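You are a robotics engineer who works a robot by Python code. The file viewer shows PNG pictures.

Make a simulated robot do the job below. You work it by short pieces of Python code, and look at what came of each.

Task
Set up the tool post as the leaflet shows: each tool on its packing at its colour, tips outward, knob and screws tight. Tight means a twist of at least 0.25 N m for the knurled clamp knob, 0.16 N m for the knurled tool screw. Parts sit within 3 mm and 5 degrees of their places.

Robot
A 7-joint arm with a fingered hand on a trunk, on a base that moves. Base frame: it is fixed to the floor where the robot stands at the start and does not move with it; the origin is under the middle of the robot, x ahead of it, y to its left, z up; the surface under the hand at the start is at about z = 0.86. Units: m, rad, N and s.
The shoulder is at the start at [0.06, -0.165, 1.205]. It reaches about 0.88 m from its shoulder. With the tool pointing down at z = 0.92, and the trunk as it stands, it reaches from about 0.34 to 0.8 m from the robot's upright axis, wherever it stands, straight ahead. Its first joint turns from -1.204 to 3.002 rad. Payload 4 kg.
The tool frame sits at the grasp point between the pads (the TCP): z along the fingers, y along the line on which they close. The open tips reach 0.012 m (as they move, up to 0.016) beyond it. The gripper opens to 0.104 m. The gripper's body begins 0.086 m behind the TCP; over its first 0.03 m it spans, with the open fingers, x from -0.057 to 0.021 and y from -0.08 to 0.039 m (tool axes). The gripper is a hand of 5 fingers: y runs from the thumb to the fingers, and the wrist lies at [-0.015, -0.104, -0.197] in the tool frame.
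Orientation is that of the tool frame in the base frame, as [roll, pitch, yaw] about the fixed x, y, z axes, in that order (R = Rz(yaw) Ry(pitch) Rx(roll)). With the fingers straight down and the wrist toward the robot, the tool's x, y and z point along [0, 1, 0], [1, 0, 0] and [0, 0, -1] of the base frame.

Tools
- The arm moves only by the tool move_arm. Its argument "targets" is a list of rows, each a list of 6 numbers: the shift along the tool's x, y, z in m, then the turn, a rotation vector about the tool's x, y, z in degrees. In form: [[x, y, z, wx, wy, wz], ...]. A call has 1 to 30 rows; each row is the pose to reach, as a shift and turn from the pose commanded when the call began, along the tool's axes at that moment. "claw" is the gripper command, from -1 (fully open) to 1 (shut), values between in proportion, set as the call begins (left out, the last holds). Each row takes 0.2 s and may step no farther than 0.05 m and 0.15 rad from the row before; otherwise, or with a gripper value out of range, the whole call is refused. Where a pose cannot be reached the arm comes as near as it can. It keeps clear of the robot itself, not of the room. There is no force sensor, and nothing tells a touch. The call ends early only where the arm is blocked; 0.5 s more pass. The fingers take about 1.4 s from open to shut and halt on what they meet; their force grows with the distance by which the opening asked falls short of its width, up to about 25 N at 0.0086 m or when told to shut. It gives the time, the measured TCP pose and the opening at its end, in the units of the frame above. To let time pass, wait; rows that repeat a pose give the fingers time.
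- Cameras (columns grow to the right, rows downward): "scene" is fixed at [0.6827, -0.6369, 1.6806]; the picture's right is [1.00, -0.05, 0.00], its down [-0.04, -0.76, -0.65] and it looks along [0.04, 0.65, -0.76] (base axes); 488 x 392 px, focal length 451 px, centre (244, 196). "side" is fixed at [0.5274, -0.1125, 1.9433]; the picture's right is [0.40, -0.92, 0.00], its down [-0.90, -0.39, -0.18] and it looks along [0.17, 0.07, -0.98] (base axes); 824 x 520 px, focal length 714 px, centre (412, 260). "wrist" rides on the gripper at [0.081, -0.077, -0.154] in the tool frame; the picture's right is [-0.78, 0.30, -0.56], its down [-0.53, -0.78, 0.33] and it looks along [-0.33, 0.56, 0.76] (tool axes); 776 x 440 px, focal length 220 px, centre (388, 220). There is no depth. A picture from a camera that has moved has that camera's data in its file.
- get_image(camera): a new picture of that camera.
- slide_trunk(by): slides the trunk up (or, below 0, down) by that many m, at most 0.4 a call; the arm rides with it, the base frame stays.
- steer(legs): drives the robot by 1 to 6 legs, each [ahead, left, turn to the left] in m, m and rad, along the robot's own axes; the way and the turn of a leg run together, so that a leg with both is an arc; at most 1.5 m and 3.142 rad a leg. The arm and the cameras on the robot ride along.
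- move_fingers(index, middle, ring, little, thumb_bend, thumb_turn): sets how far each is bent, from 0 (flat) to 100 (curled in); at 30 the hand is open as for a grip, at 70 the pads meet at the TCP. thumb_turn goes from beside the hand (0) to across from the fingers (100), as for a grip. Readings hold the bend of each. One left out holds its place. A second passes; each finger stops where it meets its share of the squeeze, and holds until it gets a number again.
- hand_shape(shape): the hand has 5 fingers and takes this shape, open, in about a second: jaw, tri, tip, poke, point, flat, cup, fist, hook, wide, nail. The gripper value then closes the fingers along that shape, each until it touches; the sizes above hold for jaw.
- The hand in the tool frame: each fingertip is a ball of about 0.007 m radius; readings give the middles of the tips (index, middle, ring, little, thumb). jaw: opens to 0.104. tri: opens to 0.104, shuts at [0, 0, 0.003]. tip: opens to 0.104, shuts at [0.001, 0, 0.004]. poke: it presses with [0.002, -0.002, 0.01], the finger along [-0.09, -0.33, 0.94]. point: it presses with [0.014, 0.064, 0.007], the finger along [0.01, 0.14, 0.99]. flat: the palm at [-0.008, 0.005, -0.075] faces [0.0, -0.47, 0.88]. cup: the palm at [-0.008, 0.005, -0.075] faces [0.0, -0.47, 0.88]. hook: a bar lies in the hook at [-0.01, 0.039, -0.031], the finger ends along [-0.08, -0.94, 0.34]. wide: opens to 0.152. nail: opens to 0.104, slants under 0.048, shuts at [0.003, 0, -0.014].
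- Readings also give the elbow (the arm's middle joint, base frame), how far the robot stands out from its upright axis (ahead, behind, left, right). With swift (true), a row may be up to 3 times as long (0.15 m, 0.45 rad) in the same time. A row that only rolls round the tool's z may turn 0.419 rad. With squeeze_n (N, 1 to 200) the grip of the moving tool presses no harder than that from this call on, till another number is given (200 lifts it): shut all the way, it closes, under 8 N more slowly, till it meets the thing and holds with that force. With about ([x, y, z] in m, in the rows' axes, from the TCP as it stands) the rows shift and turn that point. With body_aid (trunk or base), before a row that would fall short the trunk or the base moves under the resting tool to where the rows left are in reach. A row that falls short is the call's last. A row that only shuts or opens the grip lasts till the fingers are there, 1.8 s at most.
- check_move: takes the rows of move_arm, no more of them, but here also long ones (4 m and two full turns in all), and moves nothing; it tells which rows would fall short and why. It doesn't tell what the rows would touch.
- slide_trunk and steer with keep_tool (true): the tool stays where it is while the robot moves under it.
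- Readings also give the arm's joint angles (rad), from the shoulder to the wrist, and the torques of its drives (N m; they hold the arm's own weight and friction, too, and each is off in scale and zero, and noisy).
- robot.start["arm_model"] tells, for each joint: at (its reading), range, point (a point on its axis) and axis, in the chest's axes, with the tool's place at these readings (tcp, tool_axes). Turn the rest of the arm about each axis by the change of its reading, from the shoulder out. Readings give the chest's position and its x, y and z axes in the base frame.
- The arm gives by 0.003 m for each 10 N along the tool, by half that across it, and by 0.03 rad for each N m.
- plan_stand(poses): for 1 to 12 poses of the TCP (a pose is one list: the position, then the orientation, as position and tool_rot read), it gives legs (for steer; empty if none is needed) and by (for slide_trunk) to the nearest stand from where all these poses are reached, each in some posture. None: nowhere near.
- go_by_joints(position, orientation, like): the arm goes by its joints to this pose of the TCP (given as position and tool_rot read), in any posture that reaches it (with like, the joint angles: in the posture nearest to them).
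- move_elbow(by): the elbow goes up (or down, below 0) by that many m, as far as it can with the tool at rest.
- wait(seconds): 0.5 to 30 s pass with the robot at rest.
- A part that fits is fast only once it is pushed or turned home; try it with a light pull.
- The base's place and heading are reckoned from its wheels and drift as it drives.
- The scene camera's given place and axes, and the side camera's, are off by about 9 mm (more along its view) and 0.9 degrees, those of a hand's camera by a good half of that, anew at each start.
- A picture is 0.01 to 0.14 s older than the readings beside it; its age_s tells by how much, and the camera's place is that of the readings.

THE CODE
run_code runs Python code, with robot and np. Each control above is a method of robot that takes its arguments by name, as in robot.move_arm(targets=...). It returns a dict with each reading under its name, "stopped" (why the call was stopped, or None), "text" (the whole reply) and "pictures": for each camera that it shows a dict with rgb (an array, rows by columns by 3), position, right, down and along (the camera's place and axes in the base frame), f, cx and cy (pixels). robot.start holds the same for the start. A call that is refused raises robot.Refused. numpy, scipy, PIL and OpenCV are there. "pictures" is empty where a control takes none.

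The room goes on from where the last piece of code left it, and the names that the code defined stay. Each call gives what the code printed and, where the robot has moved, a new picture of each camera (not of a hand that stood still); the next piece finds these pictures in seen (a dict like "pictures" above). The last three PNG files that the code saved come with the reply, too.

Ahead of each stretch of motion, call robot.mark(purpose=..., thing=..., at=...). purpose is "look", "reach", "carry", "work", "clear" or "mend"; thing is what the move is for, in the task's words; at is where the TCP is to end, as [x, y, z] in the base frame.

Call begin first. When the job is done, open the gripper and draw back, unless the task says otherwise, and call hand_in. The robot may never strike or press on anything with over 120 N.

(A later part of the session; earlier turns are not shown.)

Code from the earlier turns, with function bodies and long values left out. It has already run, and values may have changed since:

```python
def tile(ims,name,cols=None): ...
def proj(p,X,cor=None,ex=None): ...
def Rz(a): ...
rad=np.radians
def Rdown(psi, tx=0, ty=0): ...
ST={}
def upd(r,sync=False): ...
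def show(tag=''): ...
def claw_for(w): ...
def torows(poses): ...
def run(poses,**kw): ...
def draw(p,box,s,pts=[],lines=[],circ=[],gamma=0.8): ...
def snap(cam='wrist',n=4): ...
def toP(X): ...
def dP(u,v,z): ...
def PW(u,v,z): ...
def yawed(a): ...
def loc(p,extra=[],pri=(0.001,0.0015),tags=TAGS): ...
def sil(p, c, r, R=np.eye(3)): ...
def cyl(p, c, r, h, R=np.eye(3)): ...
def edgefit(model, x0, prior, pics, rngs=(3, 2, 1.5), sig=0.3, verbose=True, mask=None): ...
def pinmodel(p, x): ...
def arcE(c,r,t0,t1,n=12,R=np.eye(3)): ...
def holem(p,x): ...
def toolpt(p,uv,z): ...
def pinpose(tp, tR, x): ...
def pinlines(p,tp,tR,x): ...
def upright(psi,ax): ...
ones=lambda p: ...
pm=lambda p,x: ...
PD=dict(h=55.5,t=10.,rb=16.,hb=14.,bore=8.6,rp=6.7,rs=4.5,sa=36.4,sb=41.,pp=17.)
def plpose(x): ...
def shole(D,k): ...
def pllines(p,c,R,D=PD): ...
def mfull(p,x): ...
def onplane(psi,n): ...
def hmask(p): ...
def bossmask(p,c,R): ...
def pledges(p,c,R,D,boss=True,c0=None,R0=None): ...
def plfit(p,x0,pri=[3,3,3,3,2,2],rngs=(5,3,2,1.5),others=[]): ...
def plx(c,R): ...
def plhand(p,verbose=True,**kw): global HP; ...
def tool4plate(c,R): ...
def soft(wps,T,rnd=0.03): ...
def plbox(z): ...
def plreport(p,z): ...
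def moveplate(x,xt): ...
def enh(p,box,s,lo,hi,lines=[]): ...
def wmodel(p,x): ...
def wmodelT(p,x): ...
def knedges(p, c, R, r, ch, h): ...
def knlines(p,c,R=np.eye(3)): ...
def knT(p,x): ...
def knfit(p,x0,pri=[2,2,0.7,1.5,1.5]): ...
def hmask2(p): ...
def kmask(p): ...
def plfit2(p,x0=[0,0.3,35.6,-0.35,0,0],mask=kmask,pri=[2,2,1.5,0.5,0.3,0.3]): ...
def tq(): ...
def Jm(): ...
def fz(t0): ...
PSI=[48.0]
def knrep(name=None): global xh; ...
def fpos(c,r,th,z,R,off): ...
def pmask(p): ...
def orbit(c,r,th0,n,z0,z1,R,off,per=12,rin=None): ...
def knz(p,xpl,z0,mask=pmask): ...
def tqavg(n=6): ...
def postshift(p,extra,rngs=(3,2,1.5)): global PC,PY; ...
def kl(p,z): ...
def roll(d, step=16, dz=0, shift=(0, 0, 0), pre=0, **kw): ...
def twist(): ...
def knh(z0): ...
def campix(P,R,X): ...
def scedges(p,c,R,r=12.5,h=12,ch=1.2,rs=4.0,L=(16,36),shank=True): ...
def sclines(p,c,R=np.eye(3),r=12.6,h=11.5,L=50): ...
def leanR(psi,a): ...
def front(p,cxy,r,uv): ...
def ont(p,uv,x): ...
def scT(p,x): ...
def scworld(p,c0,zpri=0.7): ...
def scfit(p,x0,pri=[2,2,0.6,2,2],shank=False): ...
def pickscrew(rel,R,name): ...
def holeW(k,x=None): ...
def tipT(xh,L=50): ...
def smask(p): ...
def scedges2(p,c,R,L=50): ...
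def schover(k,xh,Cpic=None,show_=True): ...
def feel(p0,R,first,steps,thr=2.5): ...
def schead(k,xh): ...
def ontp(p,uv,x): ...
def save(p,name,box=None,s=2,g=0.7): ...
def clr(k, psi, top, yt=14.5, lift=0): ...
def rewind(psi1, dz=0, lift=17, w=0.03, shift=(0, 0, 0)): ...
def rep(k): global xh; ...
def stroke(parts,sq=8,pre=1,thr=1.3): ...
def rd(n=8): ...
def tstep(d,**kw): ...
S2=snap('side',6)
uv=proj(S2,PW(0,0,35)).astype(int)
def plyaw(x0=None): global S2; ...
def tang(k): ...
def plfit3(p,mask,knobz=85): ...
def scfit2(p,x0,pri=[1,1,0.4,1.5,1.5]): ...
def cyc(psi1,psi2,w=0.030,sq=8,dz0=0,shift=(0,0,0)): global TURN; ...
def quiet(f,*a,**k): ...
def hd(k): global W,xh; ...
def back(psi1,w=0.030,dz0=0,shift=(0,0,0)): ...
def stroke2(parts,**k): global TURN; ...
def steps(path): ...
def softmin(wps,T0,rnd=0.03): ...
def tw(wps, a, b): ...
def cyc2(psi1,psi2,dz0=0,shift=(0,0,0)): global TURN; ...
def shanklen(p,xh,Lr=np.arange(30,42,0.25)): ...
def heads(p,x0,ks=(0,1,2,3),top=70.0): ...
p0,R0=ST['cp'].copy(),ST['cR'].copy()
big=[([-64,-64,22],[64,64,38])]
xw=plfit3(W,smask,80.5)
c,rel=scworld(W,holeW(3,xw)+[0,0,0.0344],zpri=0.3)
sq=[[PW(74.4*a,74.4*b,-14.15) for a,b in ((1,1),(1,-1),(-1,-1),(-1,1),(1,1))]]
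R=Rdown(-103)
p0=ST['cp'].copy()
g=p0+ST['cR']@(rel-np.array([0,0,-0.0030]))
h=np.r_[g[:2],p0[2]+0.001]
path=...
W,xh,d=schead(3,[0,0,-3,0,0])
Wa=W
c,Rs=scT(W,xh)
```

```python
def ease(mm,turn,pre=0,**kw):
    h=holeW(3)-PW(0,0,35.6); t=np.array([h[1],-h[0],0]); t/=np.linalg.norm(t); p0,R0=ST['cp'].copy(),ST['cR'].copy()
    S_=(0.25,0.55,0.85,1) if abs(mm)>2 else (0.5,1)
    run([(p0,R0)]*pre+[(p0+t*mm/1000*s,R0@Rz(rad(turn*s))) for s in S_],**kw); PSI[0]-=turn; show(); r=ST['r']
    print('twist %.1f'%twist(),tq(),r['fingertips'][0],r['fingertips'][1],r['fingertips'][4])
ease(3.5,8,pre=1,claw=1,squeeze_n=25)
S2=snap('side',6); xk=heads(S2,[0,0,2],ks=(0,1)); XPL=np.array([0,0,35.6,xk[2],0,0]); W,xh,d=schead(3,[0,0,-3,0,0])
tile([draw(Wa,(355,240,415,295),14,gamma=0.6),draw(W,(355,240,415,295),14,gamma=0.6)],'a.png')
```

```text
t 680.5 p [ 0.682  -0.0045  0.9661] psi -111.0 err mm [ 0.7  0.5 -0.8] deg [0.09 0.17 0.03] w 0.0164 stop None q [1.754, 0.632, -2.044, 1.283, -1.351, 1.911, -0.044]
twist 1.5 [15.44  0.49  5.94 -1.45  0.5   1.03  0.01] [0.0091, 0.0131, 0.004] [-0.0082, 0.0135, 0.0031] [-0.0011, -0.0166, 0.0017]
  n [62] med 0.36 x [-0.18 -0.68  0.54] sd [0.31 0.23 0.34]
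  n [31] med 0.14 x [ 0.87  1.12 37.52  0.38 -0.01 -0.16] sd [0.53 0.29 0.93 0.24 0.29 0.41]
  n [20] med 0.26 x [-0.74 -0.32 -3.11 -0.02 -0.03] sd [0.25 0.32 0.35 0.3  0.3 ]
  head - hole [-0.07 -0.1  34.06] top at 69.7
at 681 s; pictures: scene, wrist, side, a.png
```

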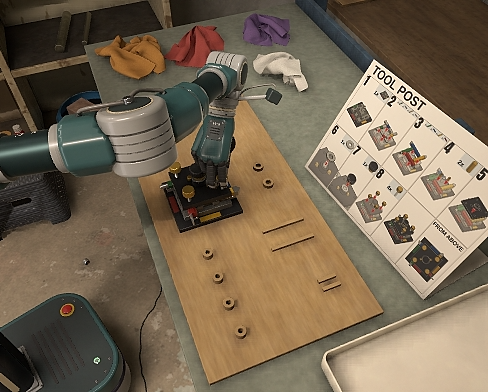

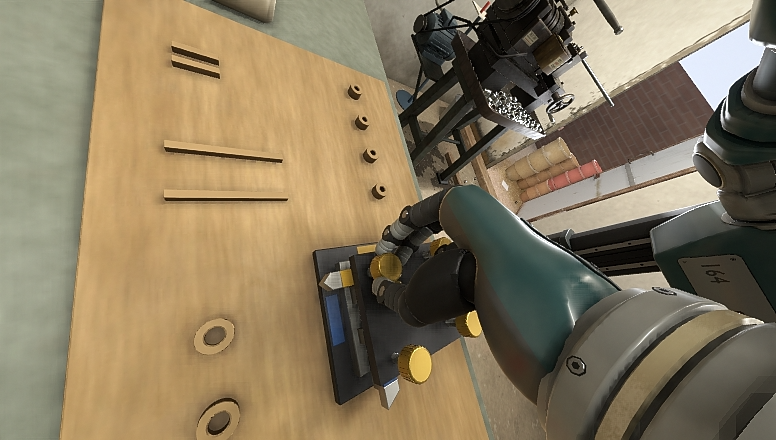

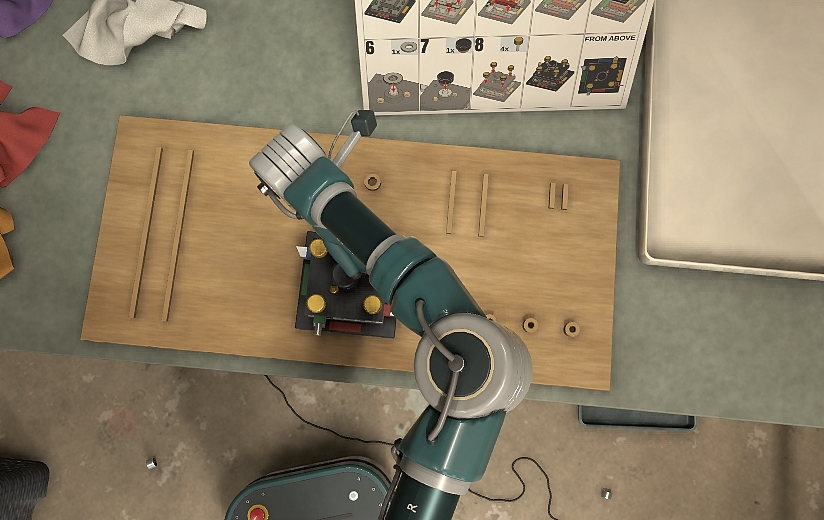

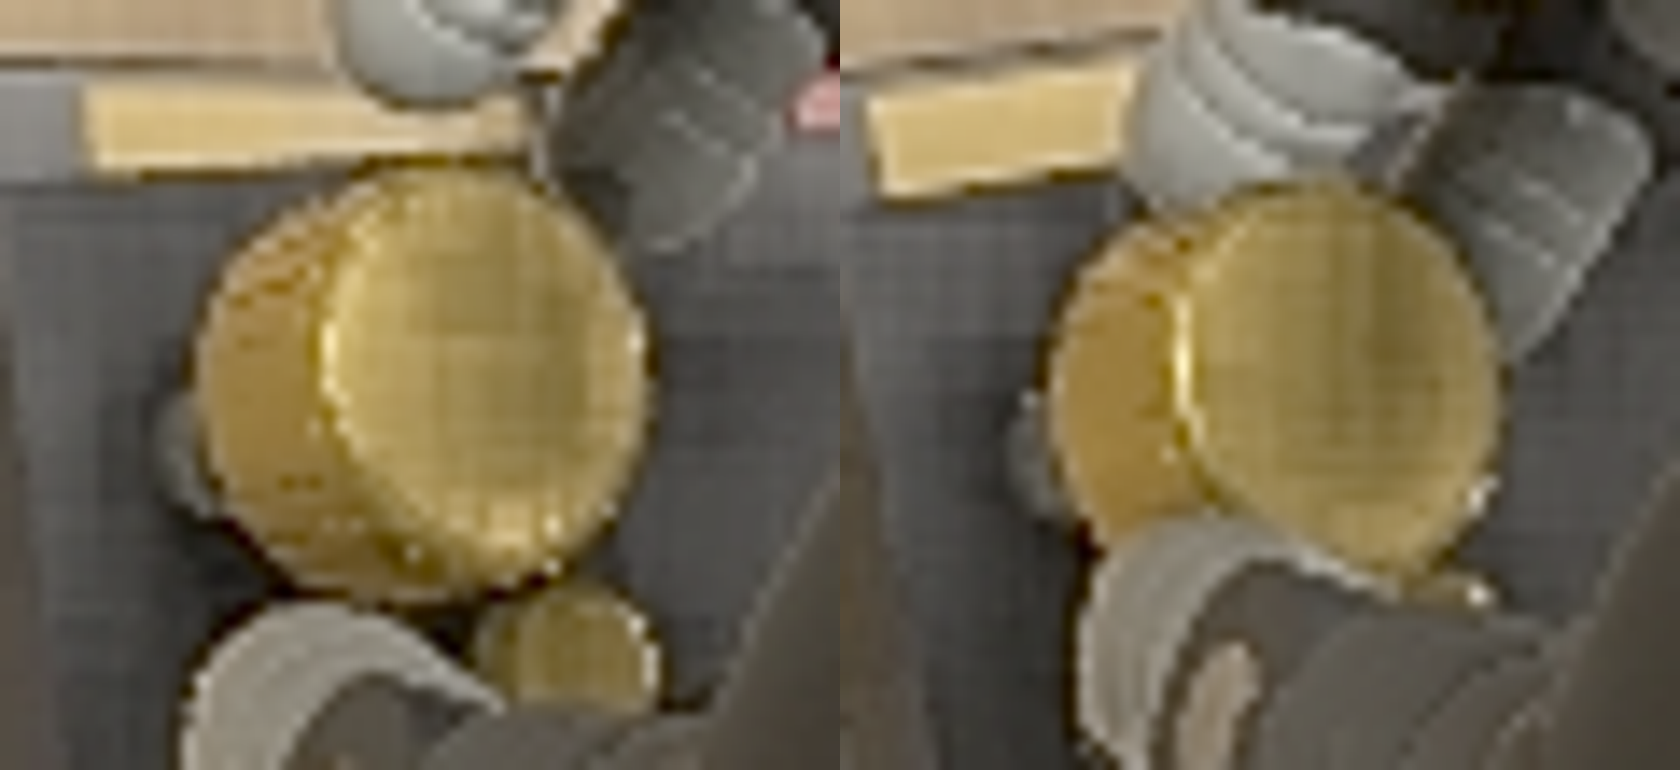

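```python
robot.mark(purpose='work',thing='fourth tool screw',at=[float(v) for v in ST['cp']])
Wa=W; l,t=tstep(9); W=snap('wrist',6)
S2=snap('side',6); xk=heads(S2,[0,0,0],ks=(0,1))
tile([draw(Wa,(355,240,415,295),14,gamma=0.6),draw(W,(355,240,415,295),14,gamma=0.6)],'a.png')
```

```text
psi -120 twist 2.9 lag 0.26 tq7 0.16 w 0.0155 [ 0.1 -1.  -0.3] [0.0105, 0.0123, 0.0021] [-0.0101, 0.0151, 0.0031] [-0.0027, -0.0171, 0.002]
  n [60] med 0.38 x [-0.1  -0.48  0.37] sd [0.29 0.22 0.31]
at 681 s; pictures: scene, wrist, side, a.png
```

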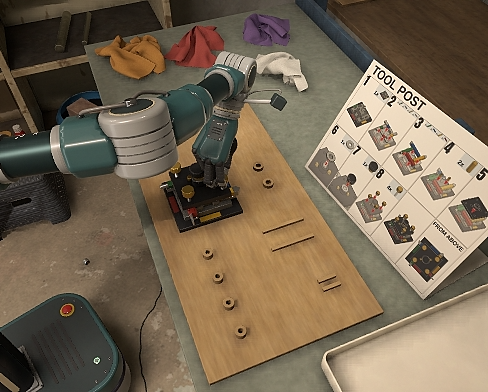

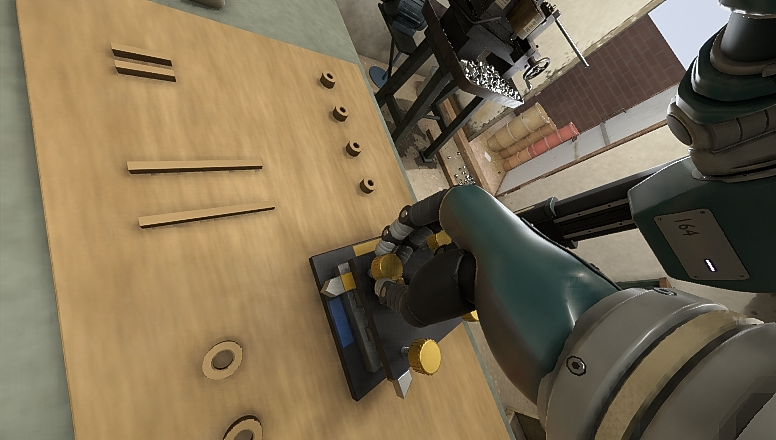

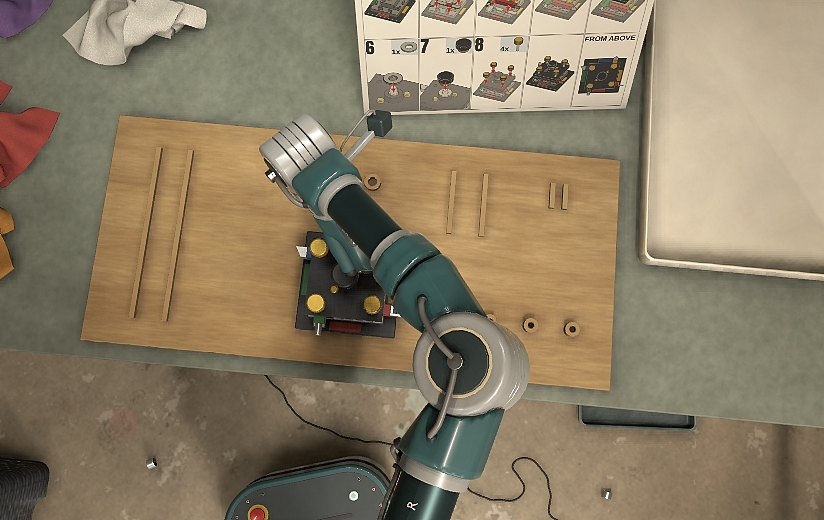

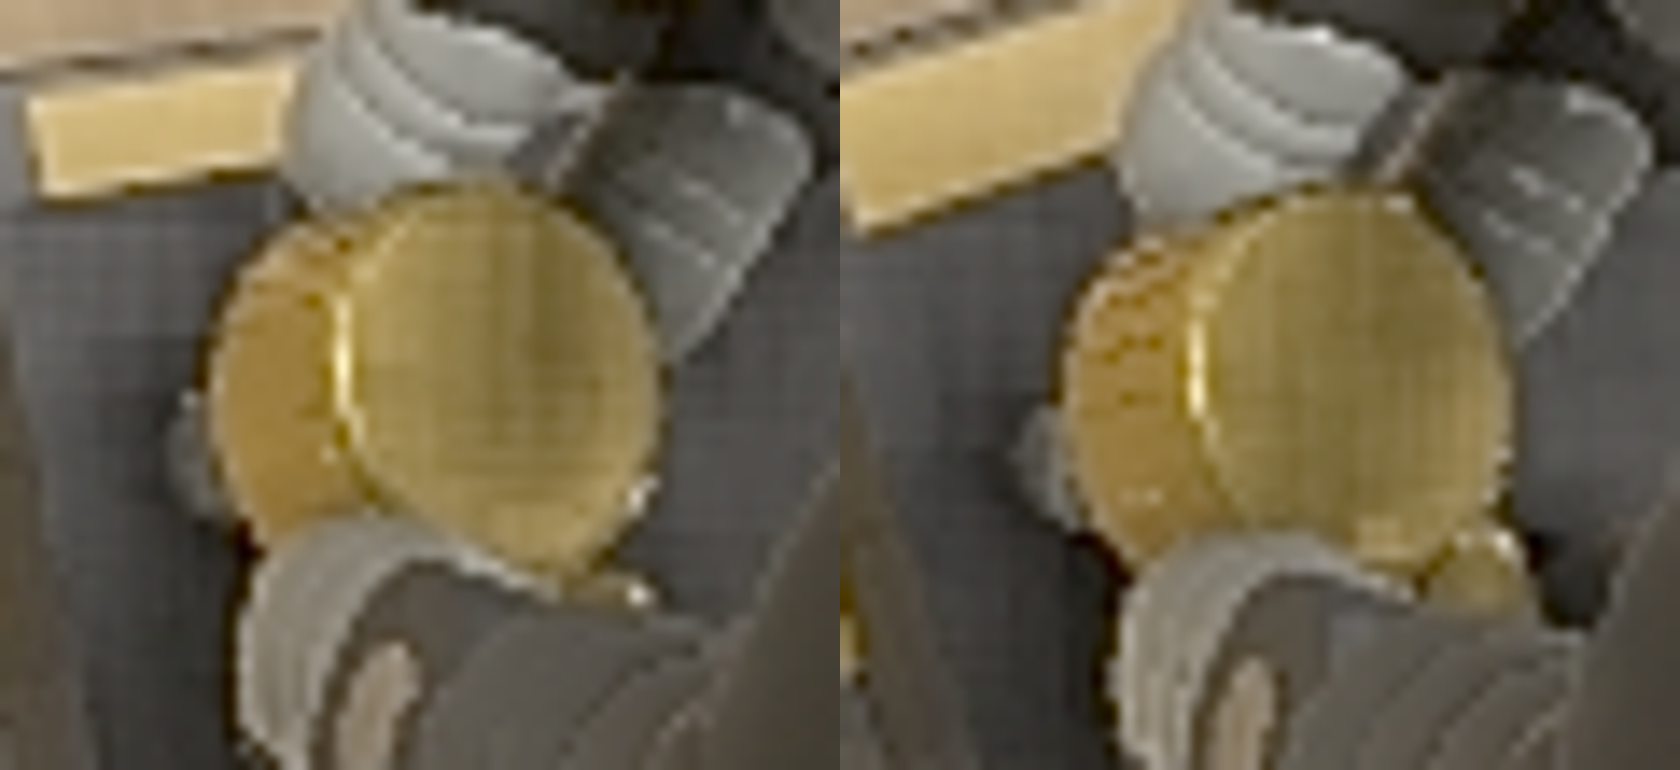

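```python
Wa=W; l,t=tstep(9); W=snap('wrist',6)
S2=snap('side',6); xk=heads(S2,[0,0,0],ks=(0,1,2))
tile([draw(Wa,(355,240,415,295),14,gamma=0.6),draw(W,(355,240,415,295),14,gamma=0.6)],'a.png')
```

```text
psi -129 twist 5.6 lag 0.38 tq7 0.15 w 0.0157 [ 1.  -1.  -0.8] [0.0093, 0.0124, 0.0025] [-0.0083, 0.0159, 0.004] [-0.0051, -0.0161, 0.002]
  n [92] med 0.37 x [-0.25 -0.13 -1.21] sd [0.17 0.2  0.21]
at 682 s; pictures: scene, wrist, side, a.png
```

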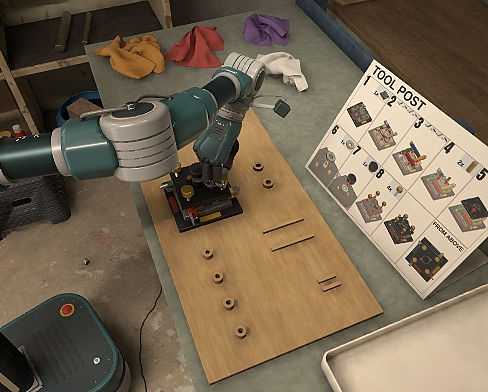

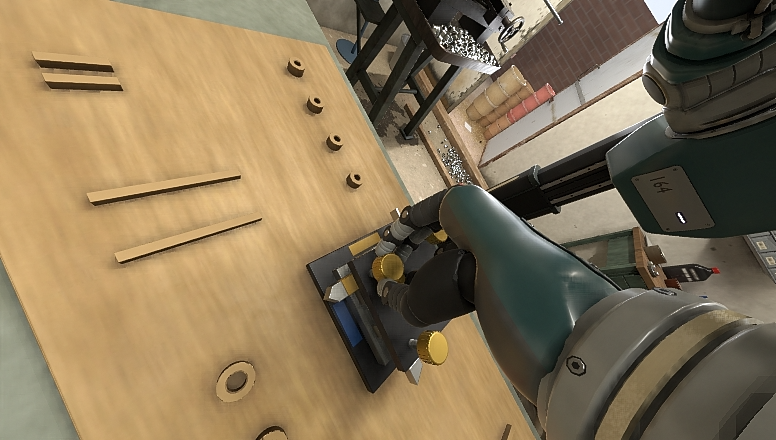

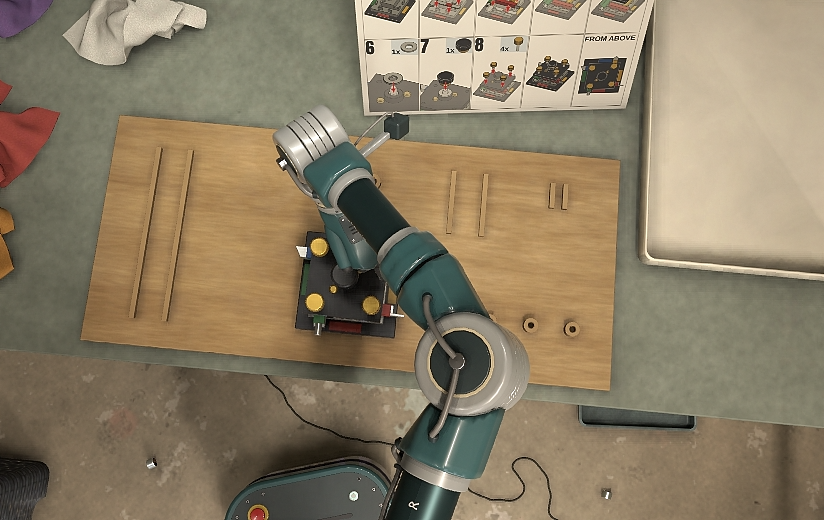

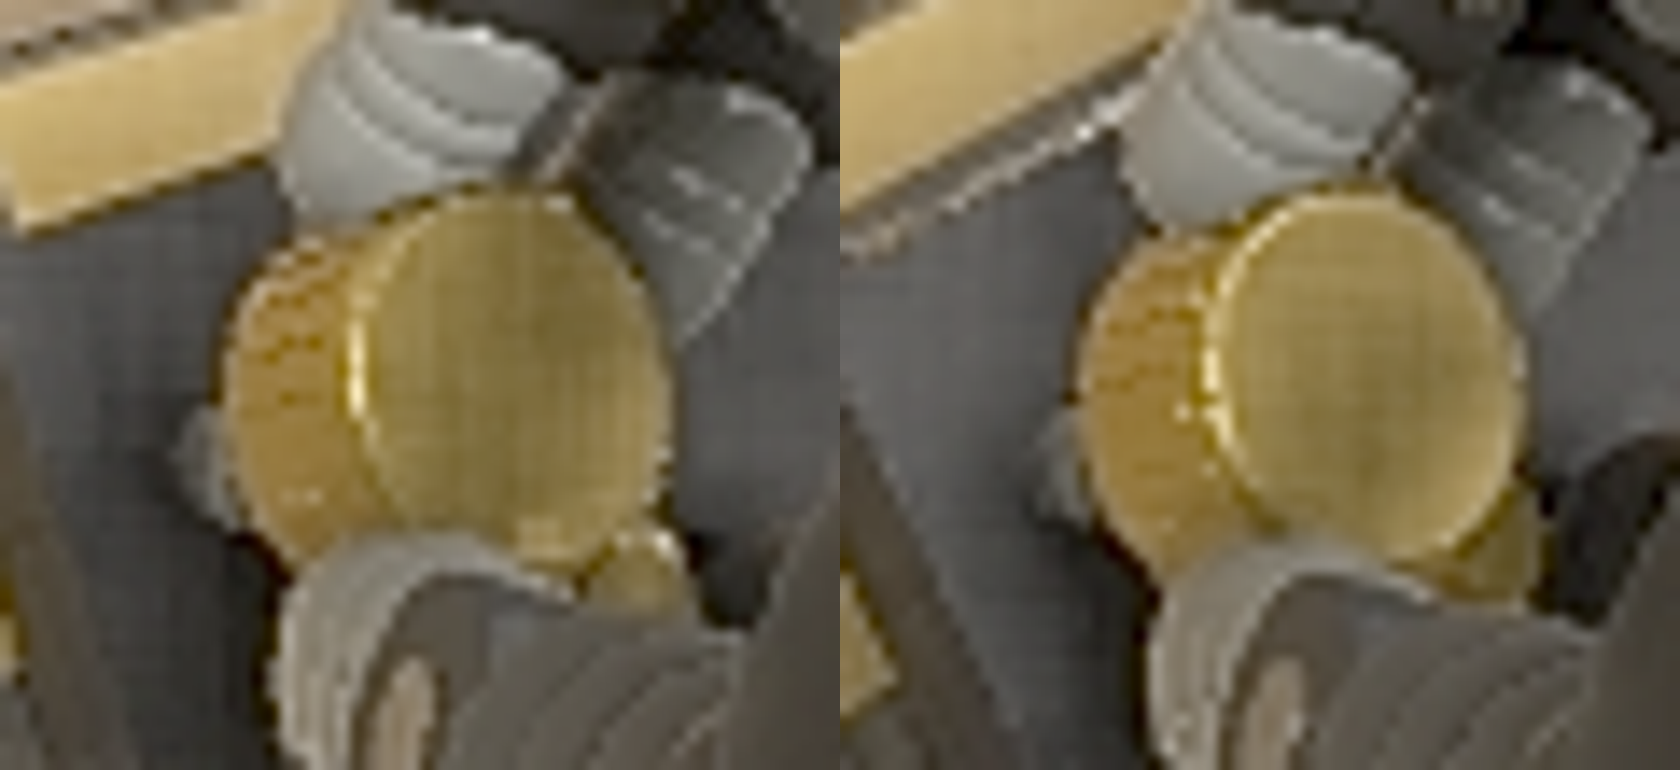

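```python
g0=ST['cp'].copy(); R0=ST['cR'].copy(); end=PW(10,-150,165)
robot.mark(purpose='clear',thing='tool post',at=[float(v) for v in end])
run([(g0,R0),(g0+[0,0,0.006],R0),(g0+[0,0,0.02],R0)],claw=claw_for(0.031),squeeze_n=200)
path=softmin(tw([g0+[0,0,0.062]+dP(0,-8,0),end],-129,-62),12,rnd=0.025); print(len(path))
run(path,claw=-0.2); show()
S2=snap('side',8); Cp=snap('scene',8); W=snap('wrist',6)
xs=plyaw([0,0,35.6,-1,0,0]); xk=heads(S2,[0,0,-1]); postshift(S2,plbox(36))
save(W,'a.png',s=2); save(S2,'b.png',box=(uv[0]-70,uv[1]-65,uv[0]+70,uv[1]+72),s=7); u=proj(Cp,PW(0,0,25)).astype(int); save(Cp,'c.png',box=(u[0]-55,u[1]-55,u[0]+55,u[1]+50),s=9)
```

```text
15
 t 687.1 p [ 0.6821 -0.1239  1.0636] psi -62.2 err mm [-0.3 -0.7  0.5] deg [ 0.03 -0.11  0.15] w 0.0608 stop None q [2.215, 1.063, -2.231, 1.876, -1.77, 1.869, -0.817]
  n [70] med 0.56 x [-0.59  0.25 35.6  -2.05  0.   -0.  ] sd [0.19 0.26 0.01 0.3  0.01 0.01]
  n [71] med 0.49 x [-0.91  0.82 35.6  -3.64  0.   -0.  ] sd [0.2  0.24 0.01 0.3  0.01 0.01]
  n [95] med 0.53 x [ 0.19  0.42 -0.31] sd [0.2  0.2  0.21]
99 [-0.16  0.31 -0.07] med 0.21325733077944814
at 687 s; pictures: scene, wrist, side, a.png, b.png, c.png
```

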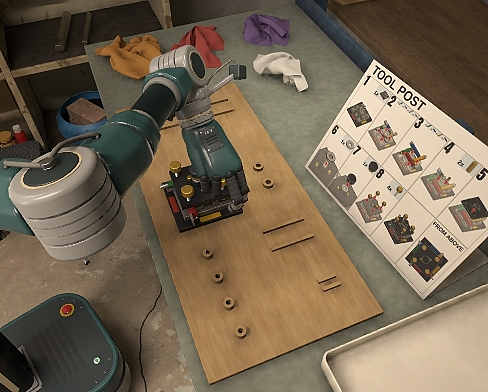

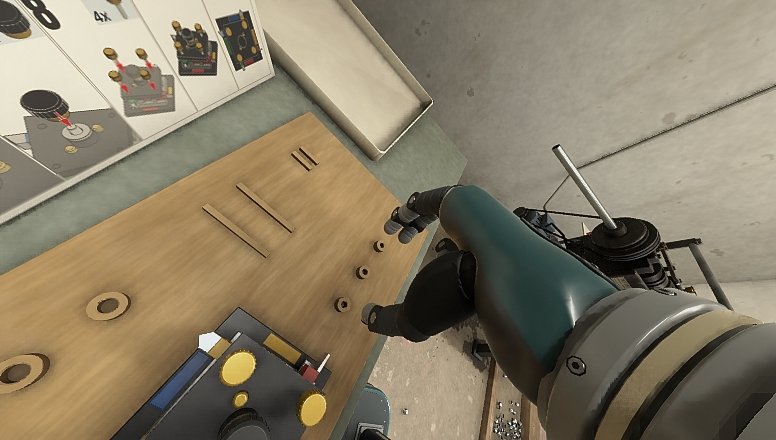

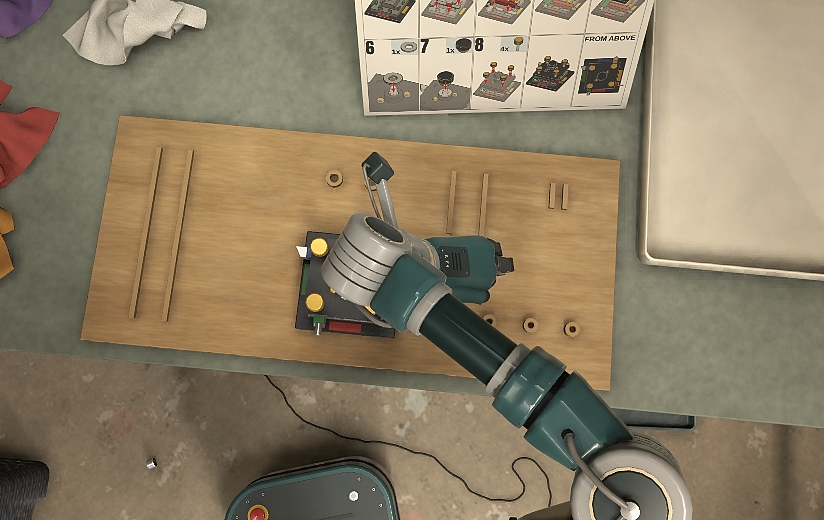

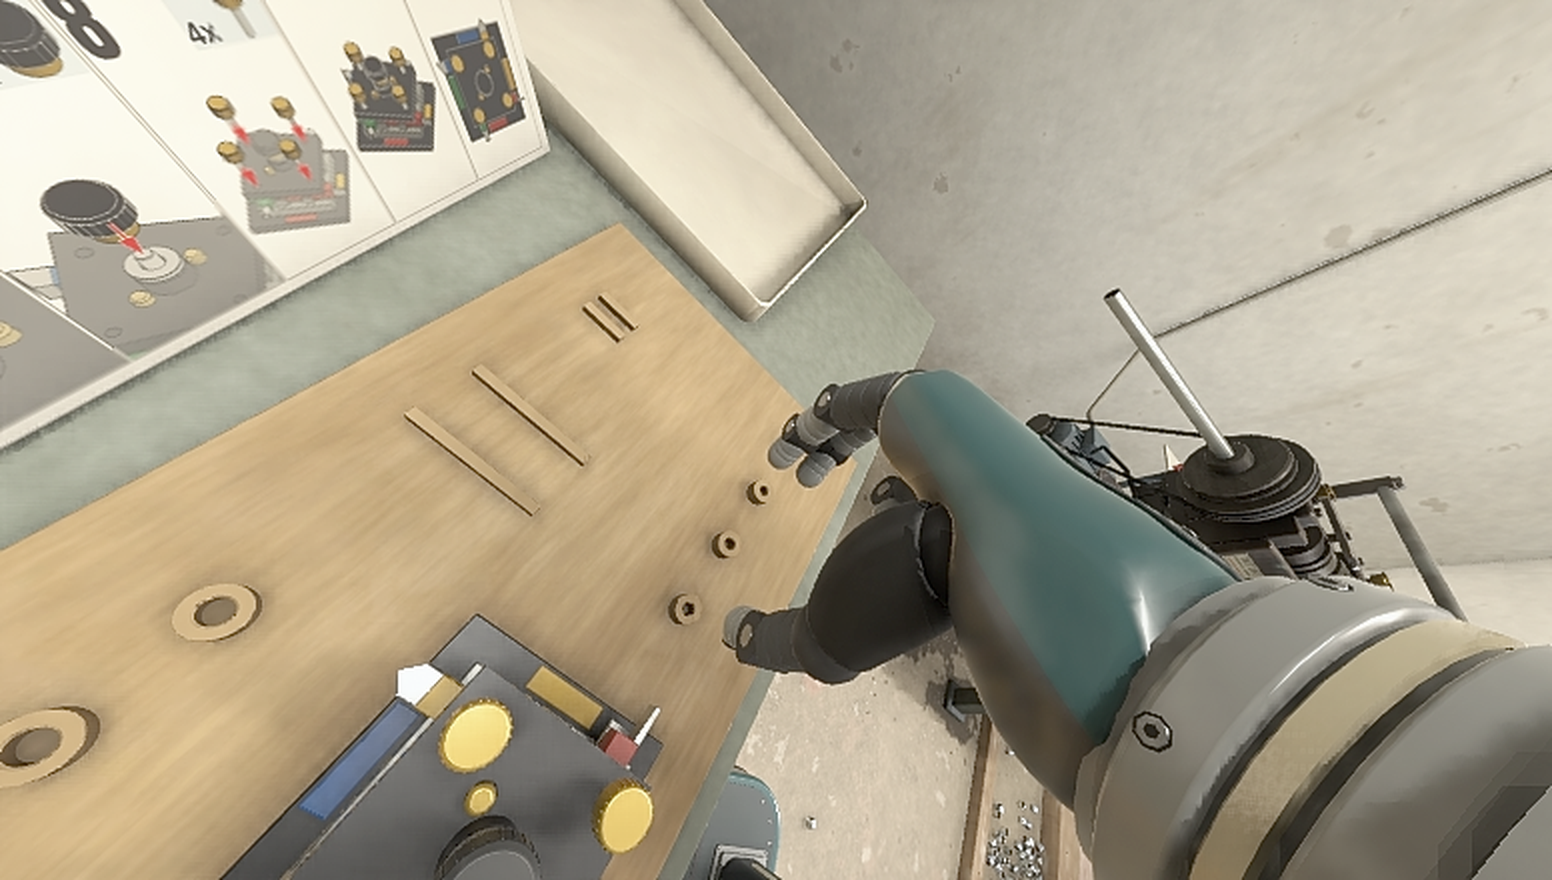

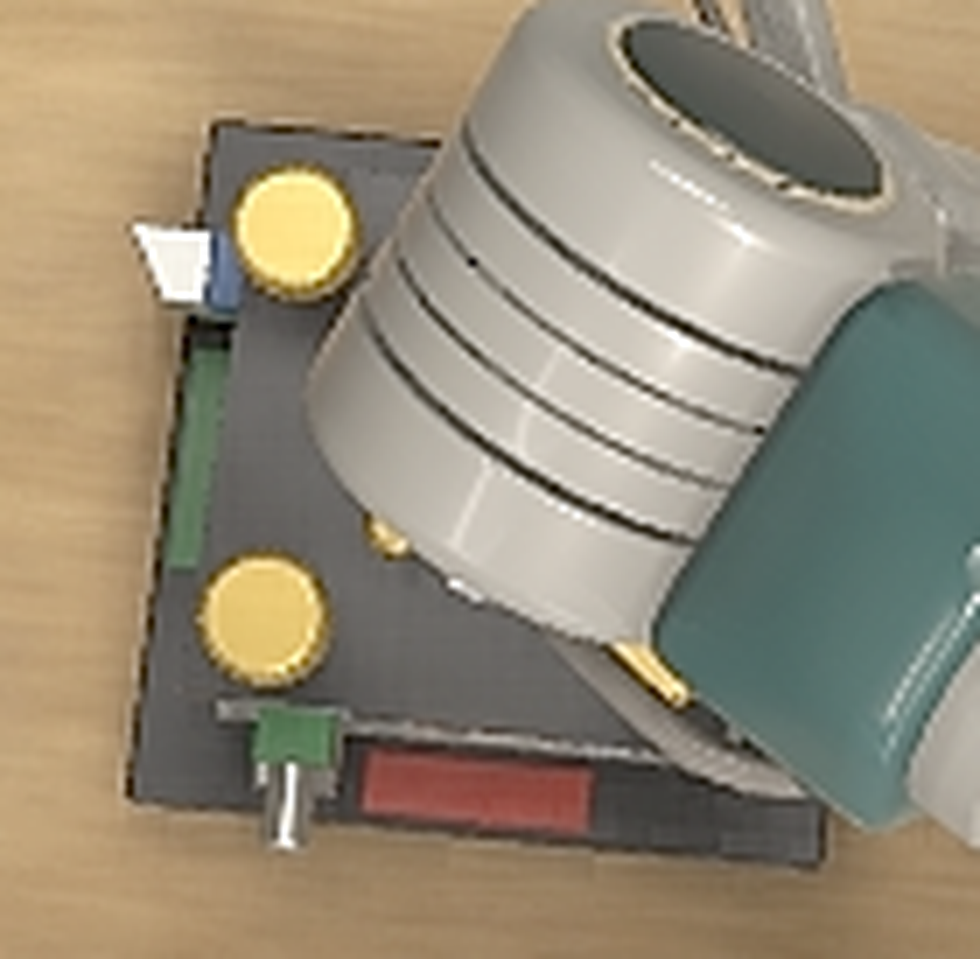

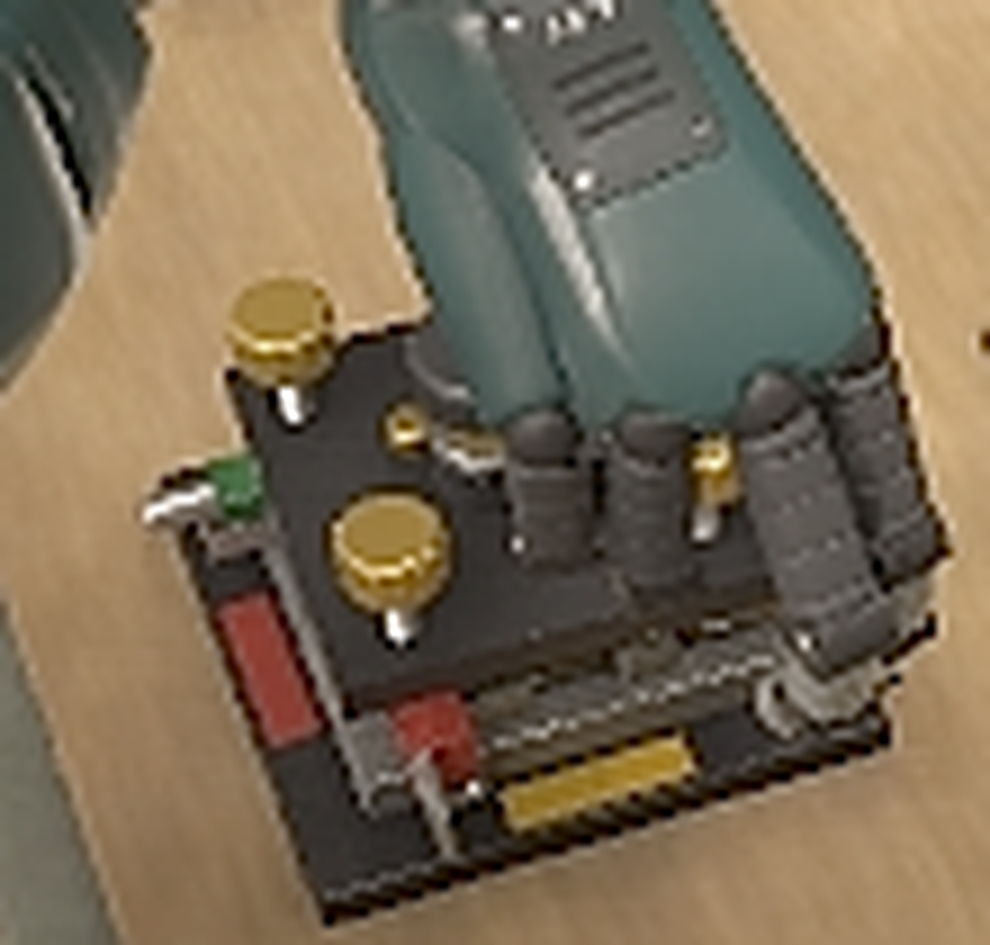

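```python
end=PW(-10,-265,175)
path=softmin([(end,Rdown(-12))],9); print(len(path), robot.check_move(targets=torows(path))['text'][:80])
robot.mark(purpose='clear',thing='tool post',at=[float(v) for v in end])
run(path,claw=-1); show()
S2=snap('side',8); Cp=snap('scene',8); W=snap('wrist',6)
xs=plyaw([0,0,35.6,-1,0,0]); xk=heads(S2,[0,0,-1]); postshift(S2,plbox(36))
u=proj(W,PW(0,0,25)).astype(int); print(u); save(W,'a.png',box=(max(0,u[0]-140),max(0,u[1]-130),u[0]+140,min(440,u[1]+130)),s=4)
tile([draw(S2,(uv[0]-70,uv[1]-65,uv[0]+70,uv[1]+72),7,lines=pllines(S2,*plpose(xs)),gamma=0.6),draw(S2,(568,30,640,112),11,gamma=0.8)],'b.png')
u=proj(Cp,PW(0,0,25)).astype(int); save(Cp,'c.png',box=(u[0]-55,u[1]-55,u[0]+55,u[1]+50),s=9)
```

```text
11 every row is in reach
fingertips at the last pose, as now bent (base frame): [[0
 t 689.7 p [ 0.696  -0.2395  1.0728] psi -11.9 err mm [ 0.  -0.3 -0.3] deg [ 0.21 -0.06 -0.09] w 0.0968 stop None q [2.323, 1.719, -2.056, 2.058, -2.126, 1.56, -2.066]
  n [95] med 0.55 x [-0.49 -0.17 35.6  -1.83  0.   -0.  ] sd [0.19 0.2  0.01 0.24 0.01 0.01]
  n [96] med 0.55 x [-0.64 -0.3  35.6  -2.05  0.   -0.  ] sd [0.19 0.18 0.01 0.23 0.01 0.01]
  n [116] med 0.58 x [-0.16 -0.5  -1.46] sd [0.18 0.17 0.18]
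131 [ 0.07  0.22 -0.04] med 0.22172919386918272
[-35 290]
at 702 s; pictures: scene, wrist, side, a.png, b.png, c.png
```

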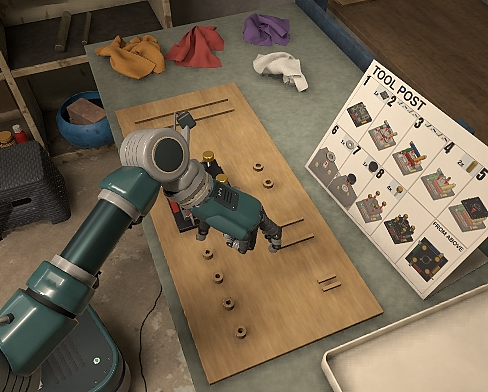

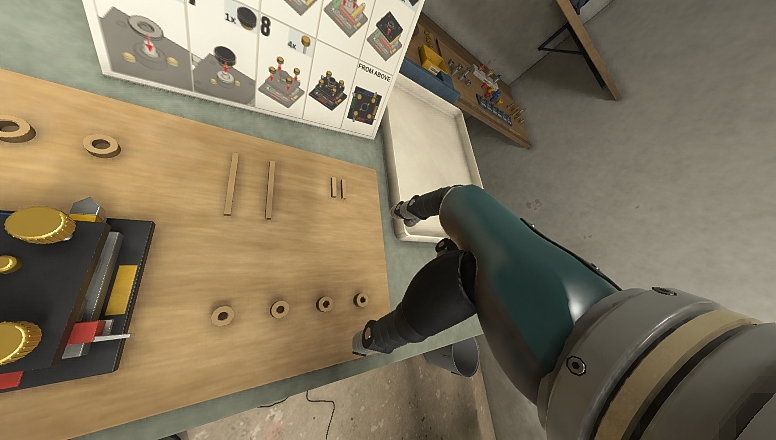

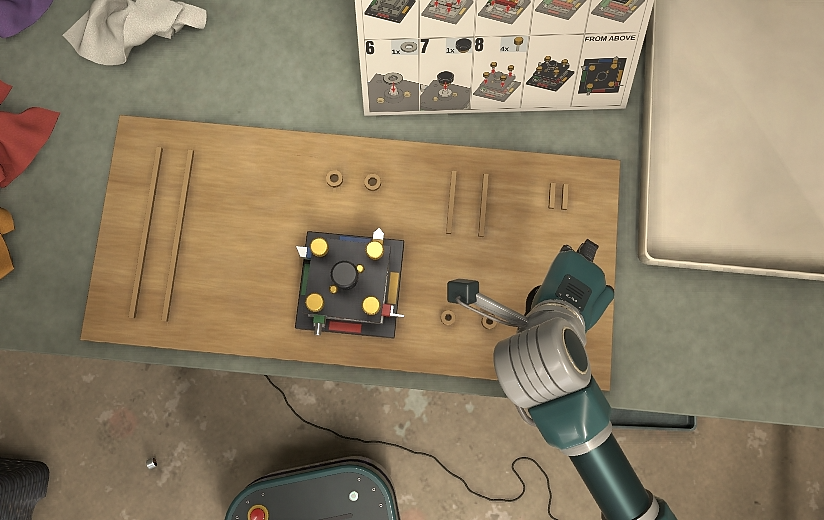

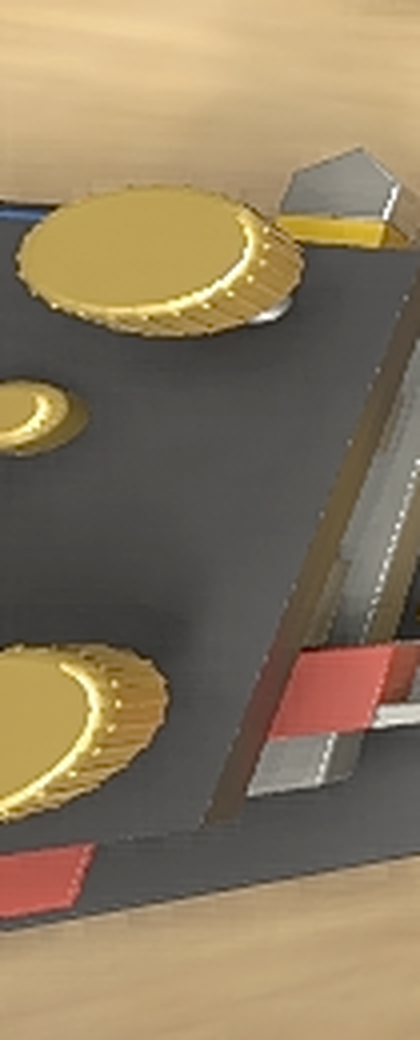

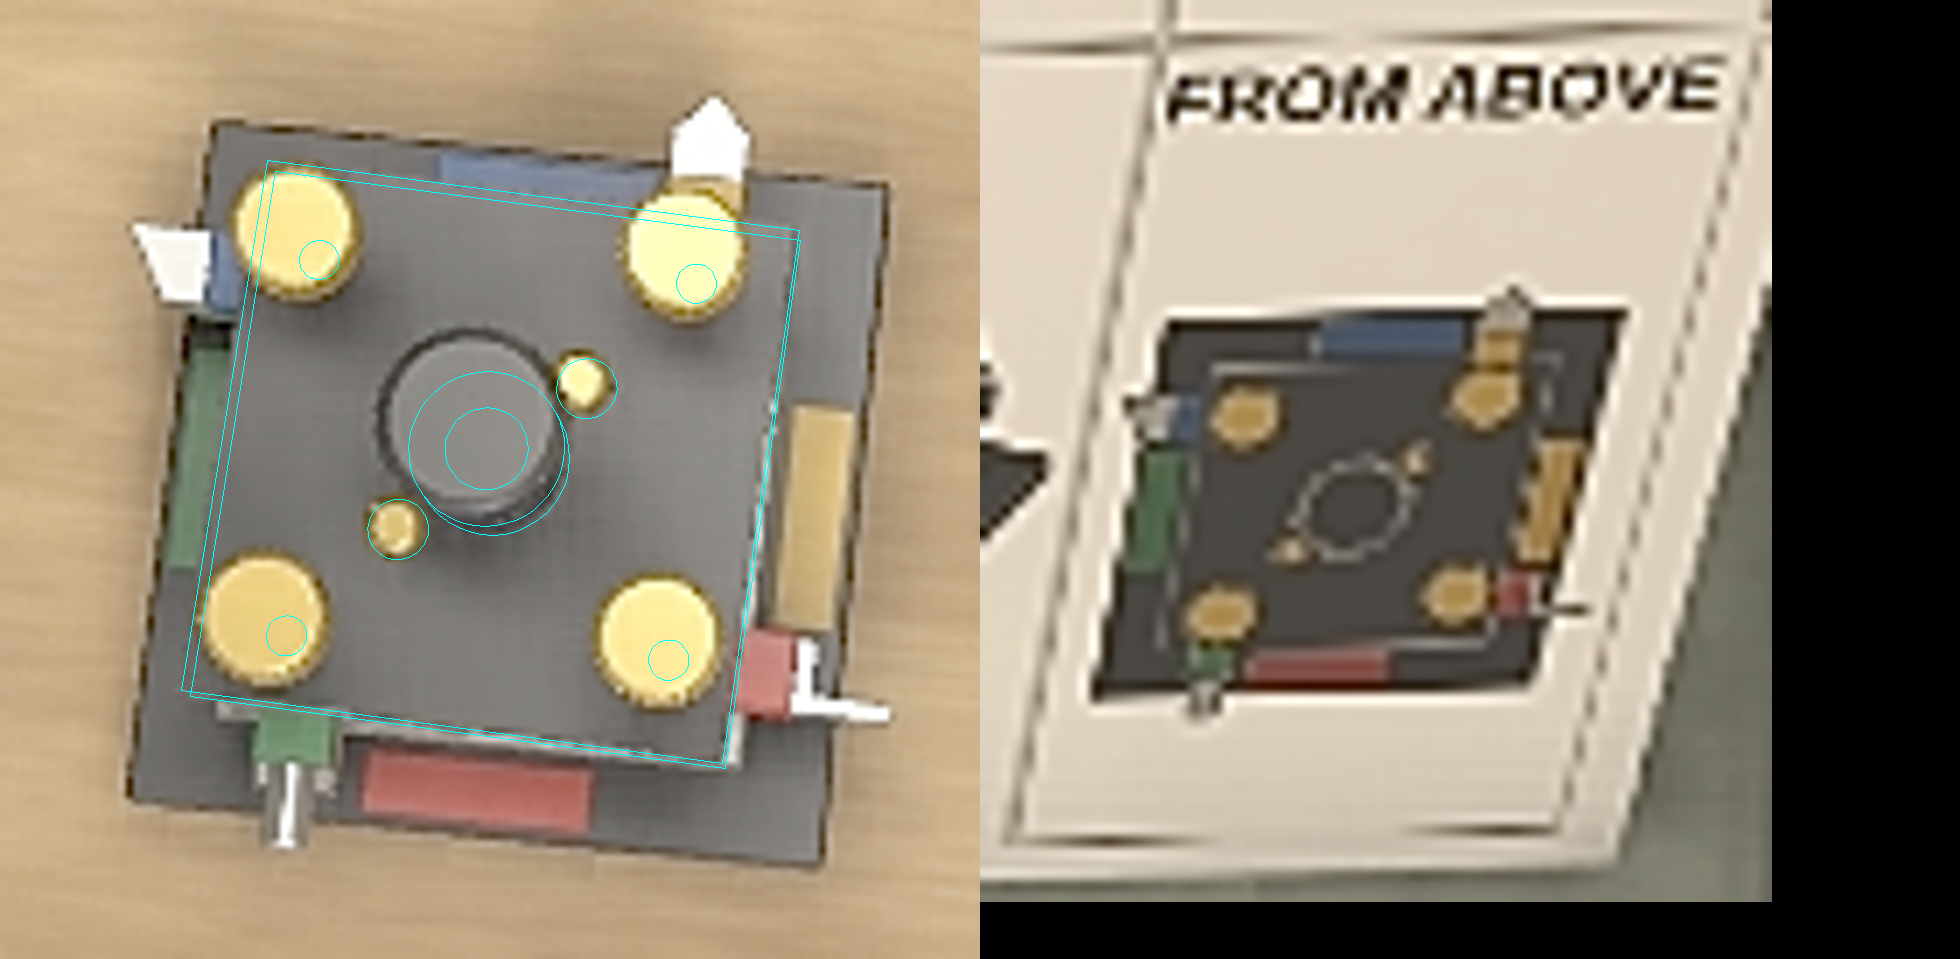

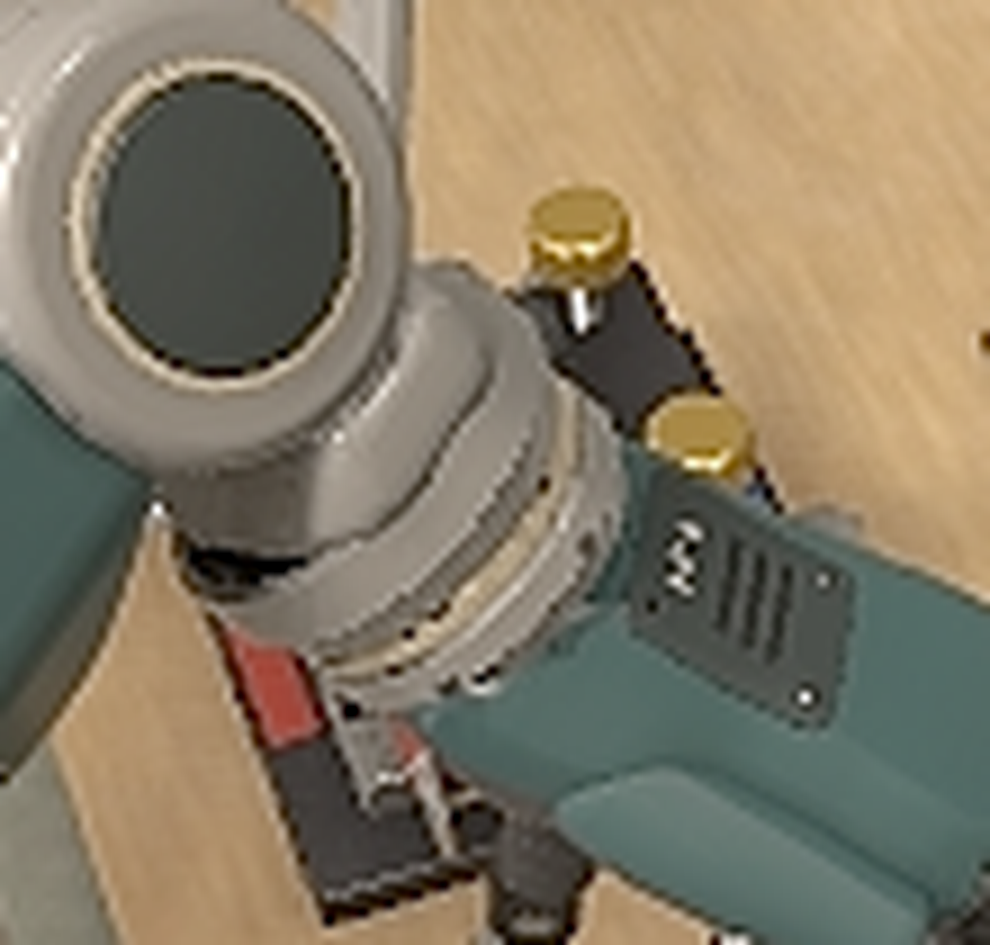

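```python
S3=snap('side',8); xk=heads(S3,[0,0,-1.2]); xk=heads(S3,xk); postshift(S3,plbox(36))
W=snap('wrist',6); loc(W,plbox(36)); DONE=[0,1,2,3]; XPL=np.array([0,0,35.6,-1.4,0,0]); xw=plfit3(W,lambda p:np.ones(p['rgb'].shape[:2],np.uint8)*hmask(p).max(),80.5)
for k in (2,3):
    c,_=scworld(W,holeW(k,xw)+[0,0,0.0344],zpri=2); print(k,np.round(toP(c),1),np.round(toP(holeW(k,xw)),1),np.round(shole(PD,k)*1000,1))
d=np.abs(S3['rgb'].astype(float)-S2['rgb'].astype(float)*S3['rgb'].mean()/S2['rgb'].mean()).mean(2); print(d[uv[1]-60:uv[1]+65,uv[0]-60:uv[0]+65].max(), d.max(), np.unravel_index(d.argmax(),d.shape))
tile([draw(W,(0,180,180,410),5,lines=pllines(W,*plpose(xw)),gamma=0.6)],'a.png')
```

```text
n [115] med 0.59 x [-0.17 -0.5  -1.49] sd [0.18 0.17 0.18]
  n [115] med 0.59 x [-0.17 -0.5  -1.49] sd [0.18 0.17 0.18]
131 [ 0.07  0.22 -0.04] med 0.22288922202170838
  locate n 84 med 0.24 ex [ 0.   0.  -0.2  1.4 -0.7 -0.3]
true [ 0.6945 -0.2381  1.0721] psi -11.91 true-cmd mm [-1.4  1.1 -1.1] deg [ 0.01 -0.09 -0.09]
  n [44] med 0.14 x [-0.61  0.13 36.36 -1.72  0.04 -0.04] sd [0.18 0.27 0.79 0.14 0.27 0.3 ]
  n [16] med 0.21 x [605.41 -31.95 968.89] sd [0.2  0.64 1.78]
  head top in tool [ 183.5 -129.7  102.9]
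2 [-37.8 -40.6  70.8] [-38.  -40.5  36.3] [-36.2 -41.7   0. ]
  n [32] med 0.22 x [678.48  -8.49 973.41] sd [0.18 0.74 1.4 ]
  head top in tool [221.5 -63.1  98.3]
3 [ 39.  -38.9  75.3] [ 40.  -37.3  36.4] [ 41.7 -36.2   0. ]
1.6667434256251614 27.66675713258203 (np.int64(304), np.int64(553))
at 710 s; pictures: a.png
```

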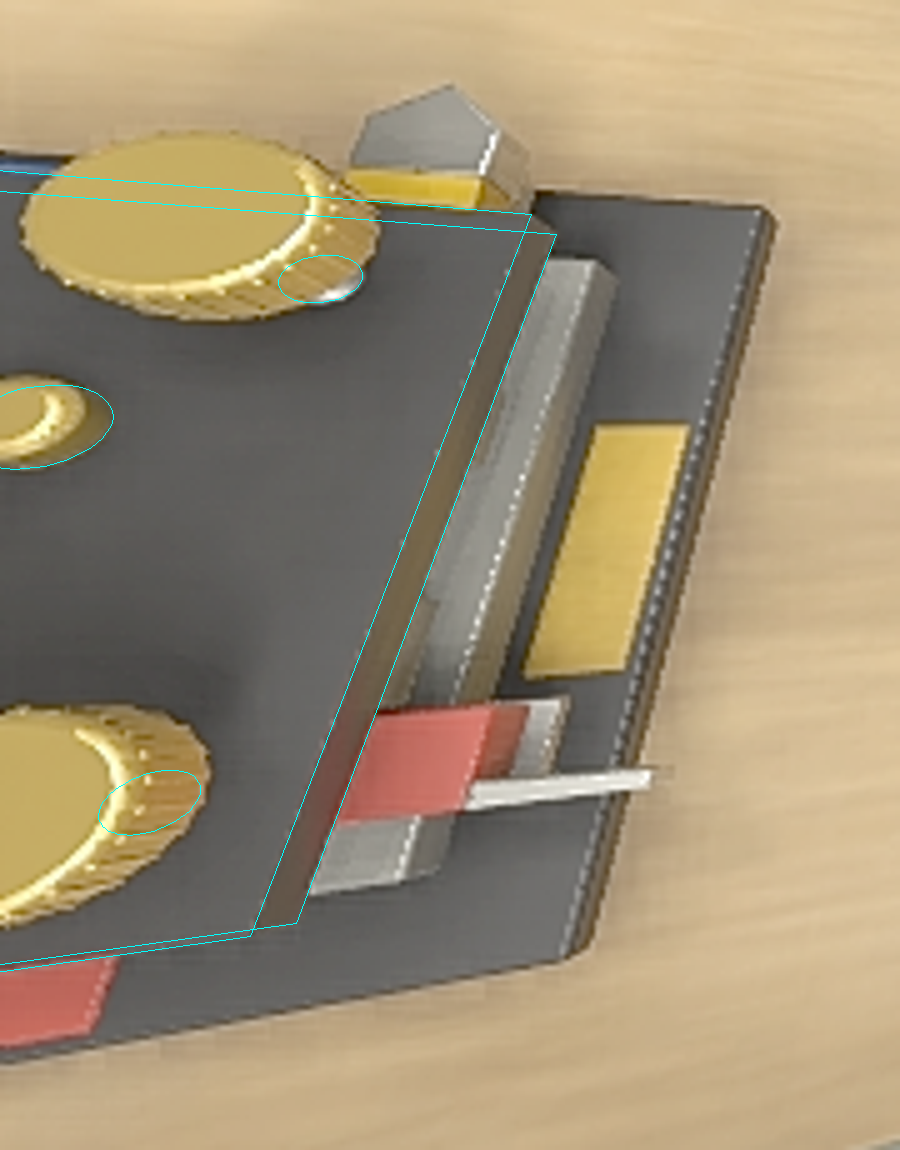

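Request:
hand_in()

```text
Handed in.
```

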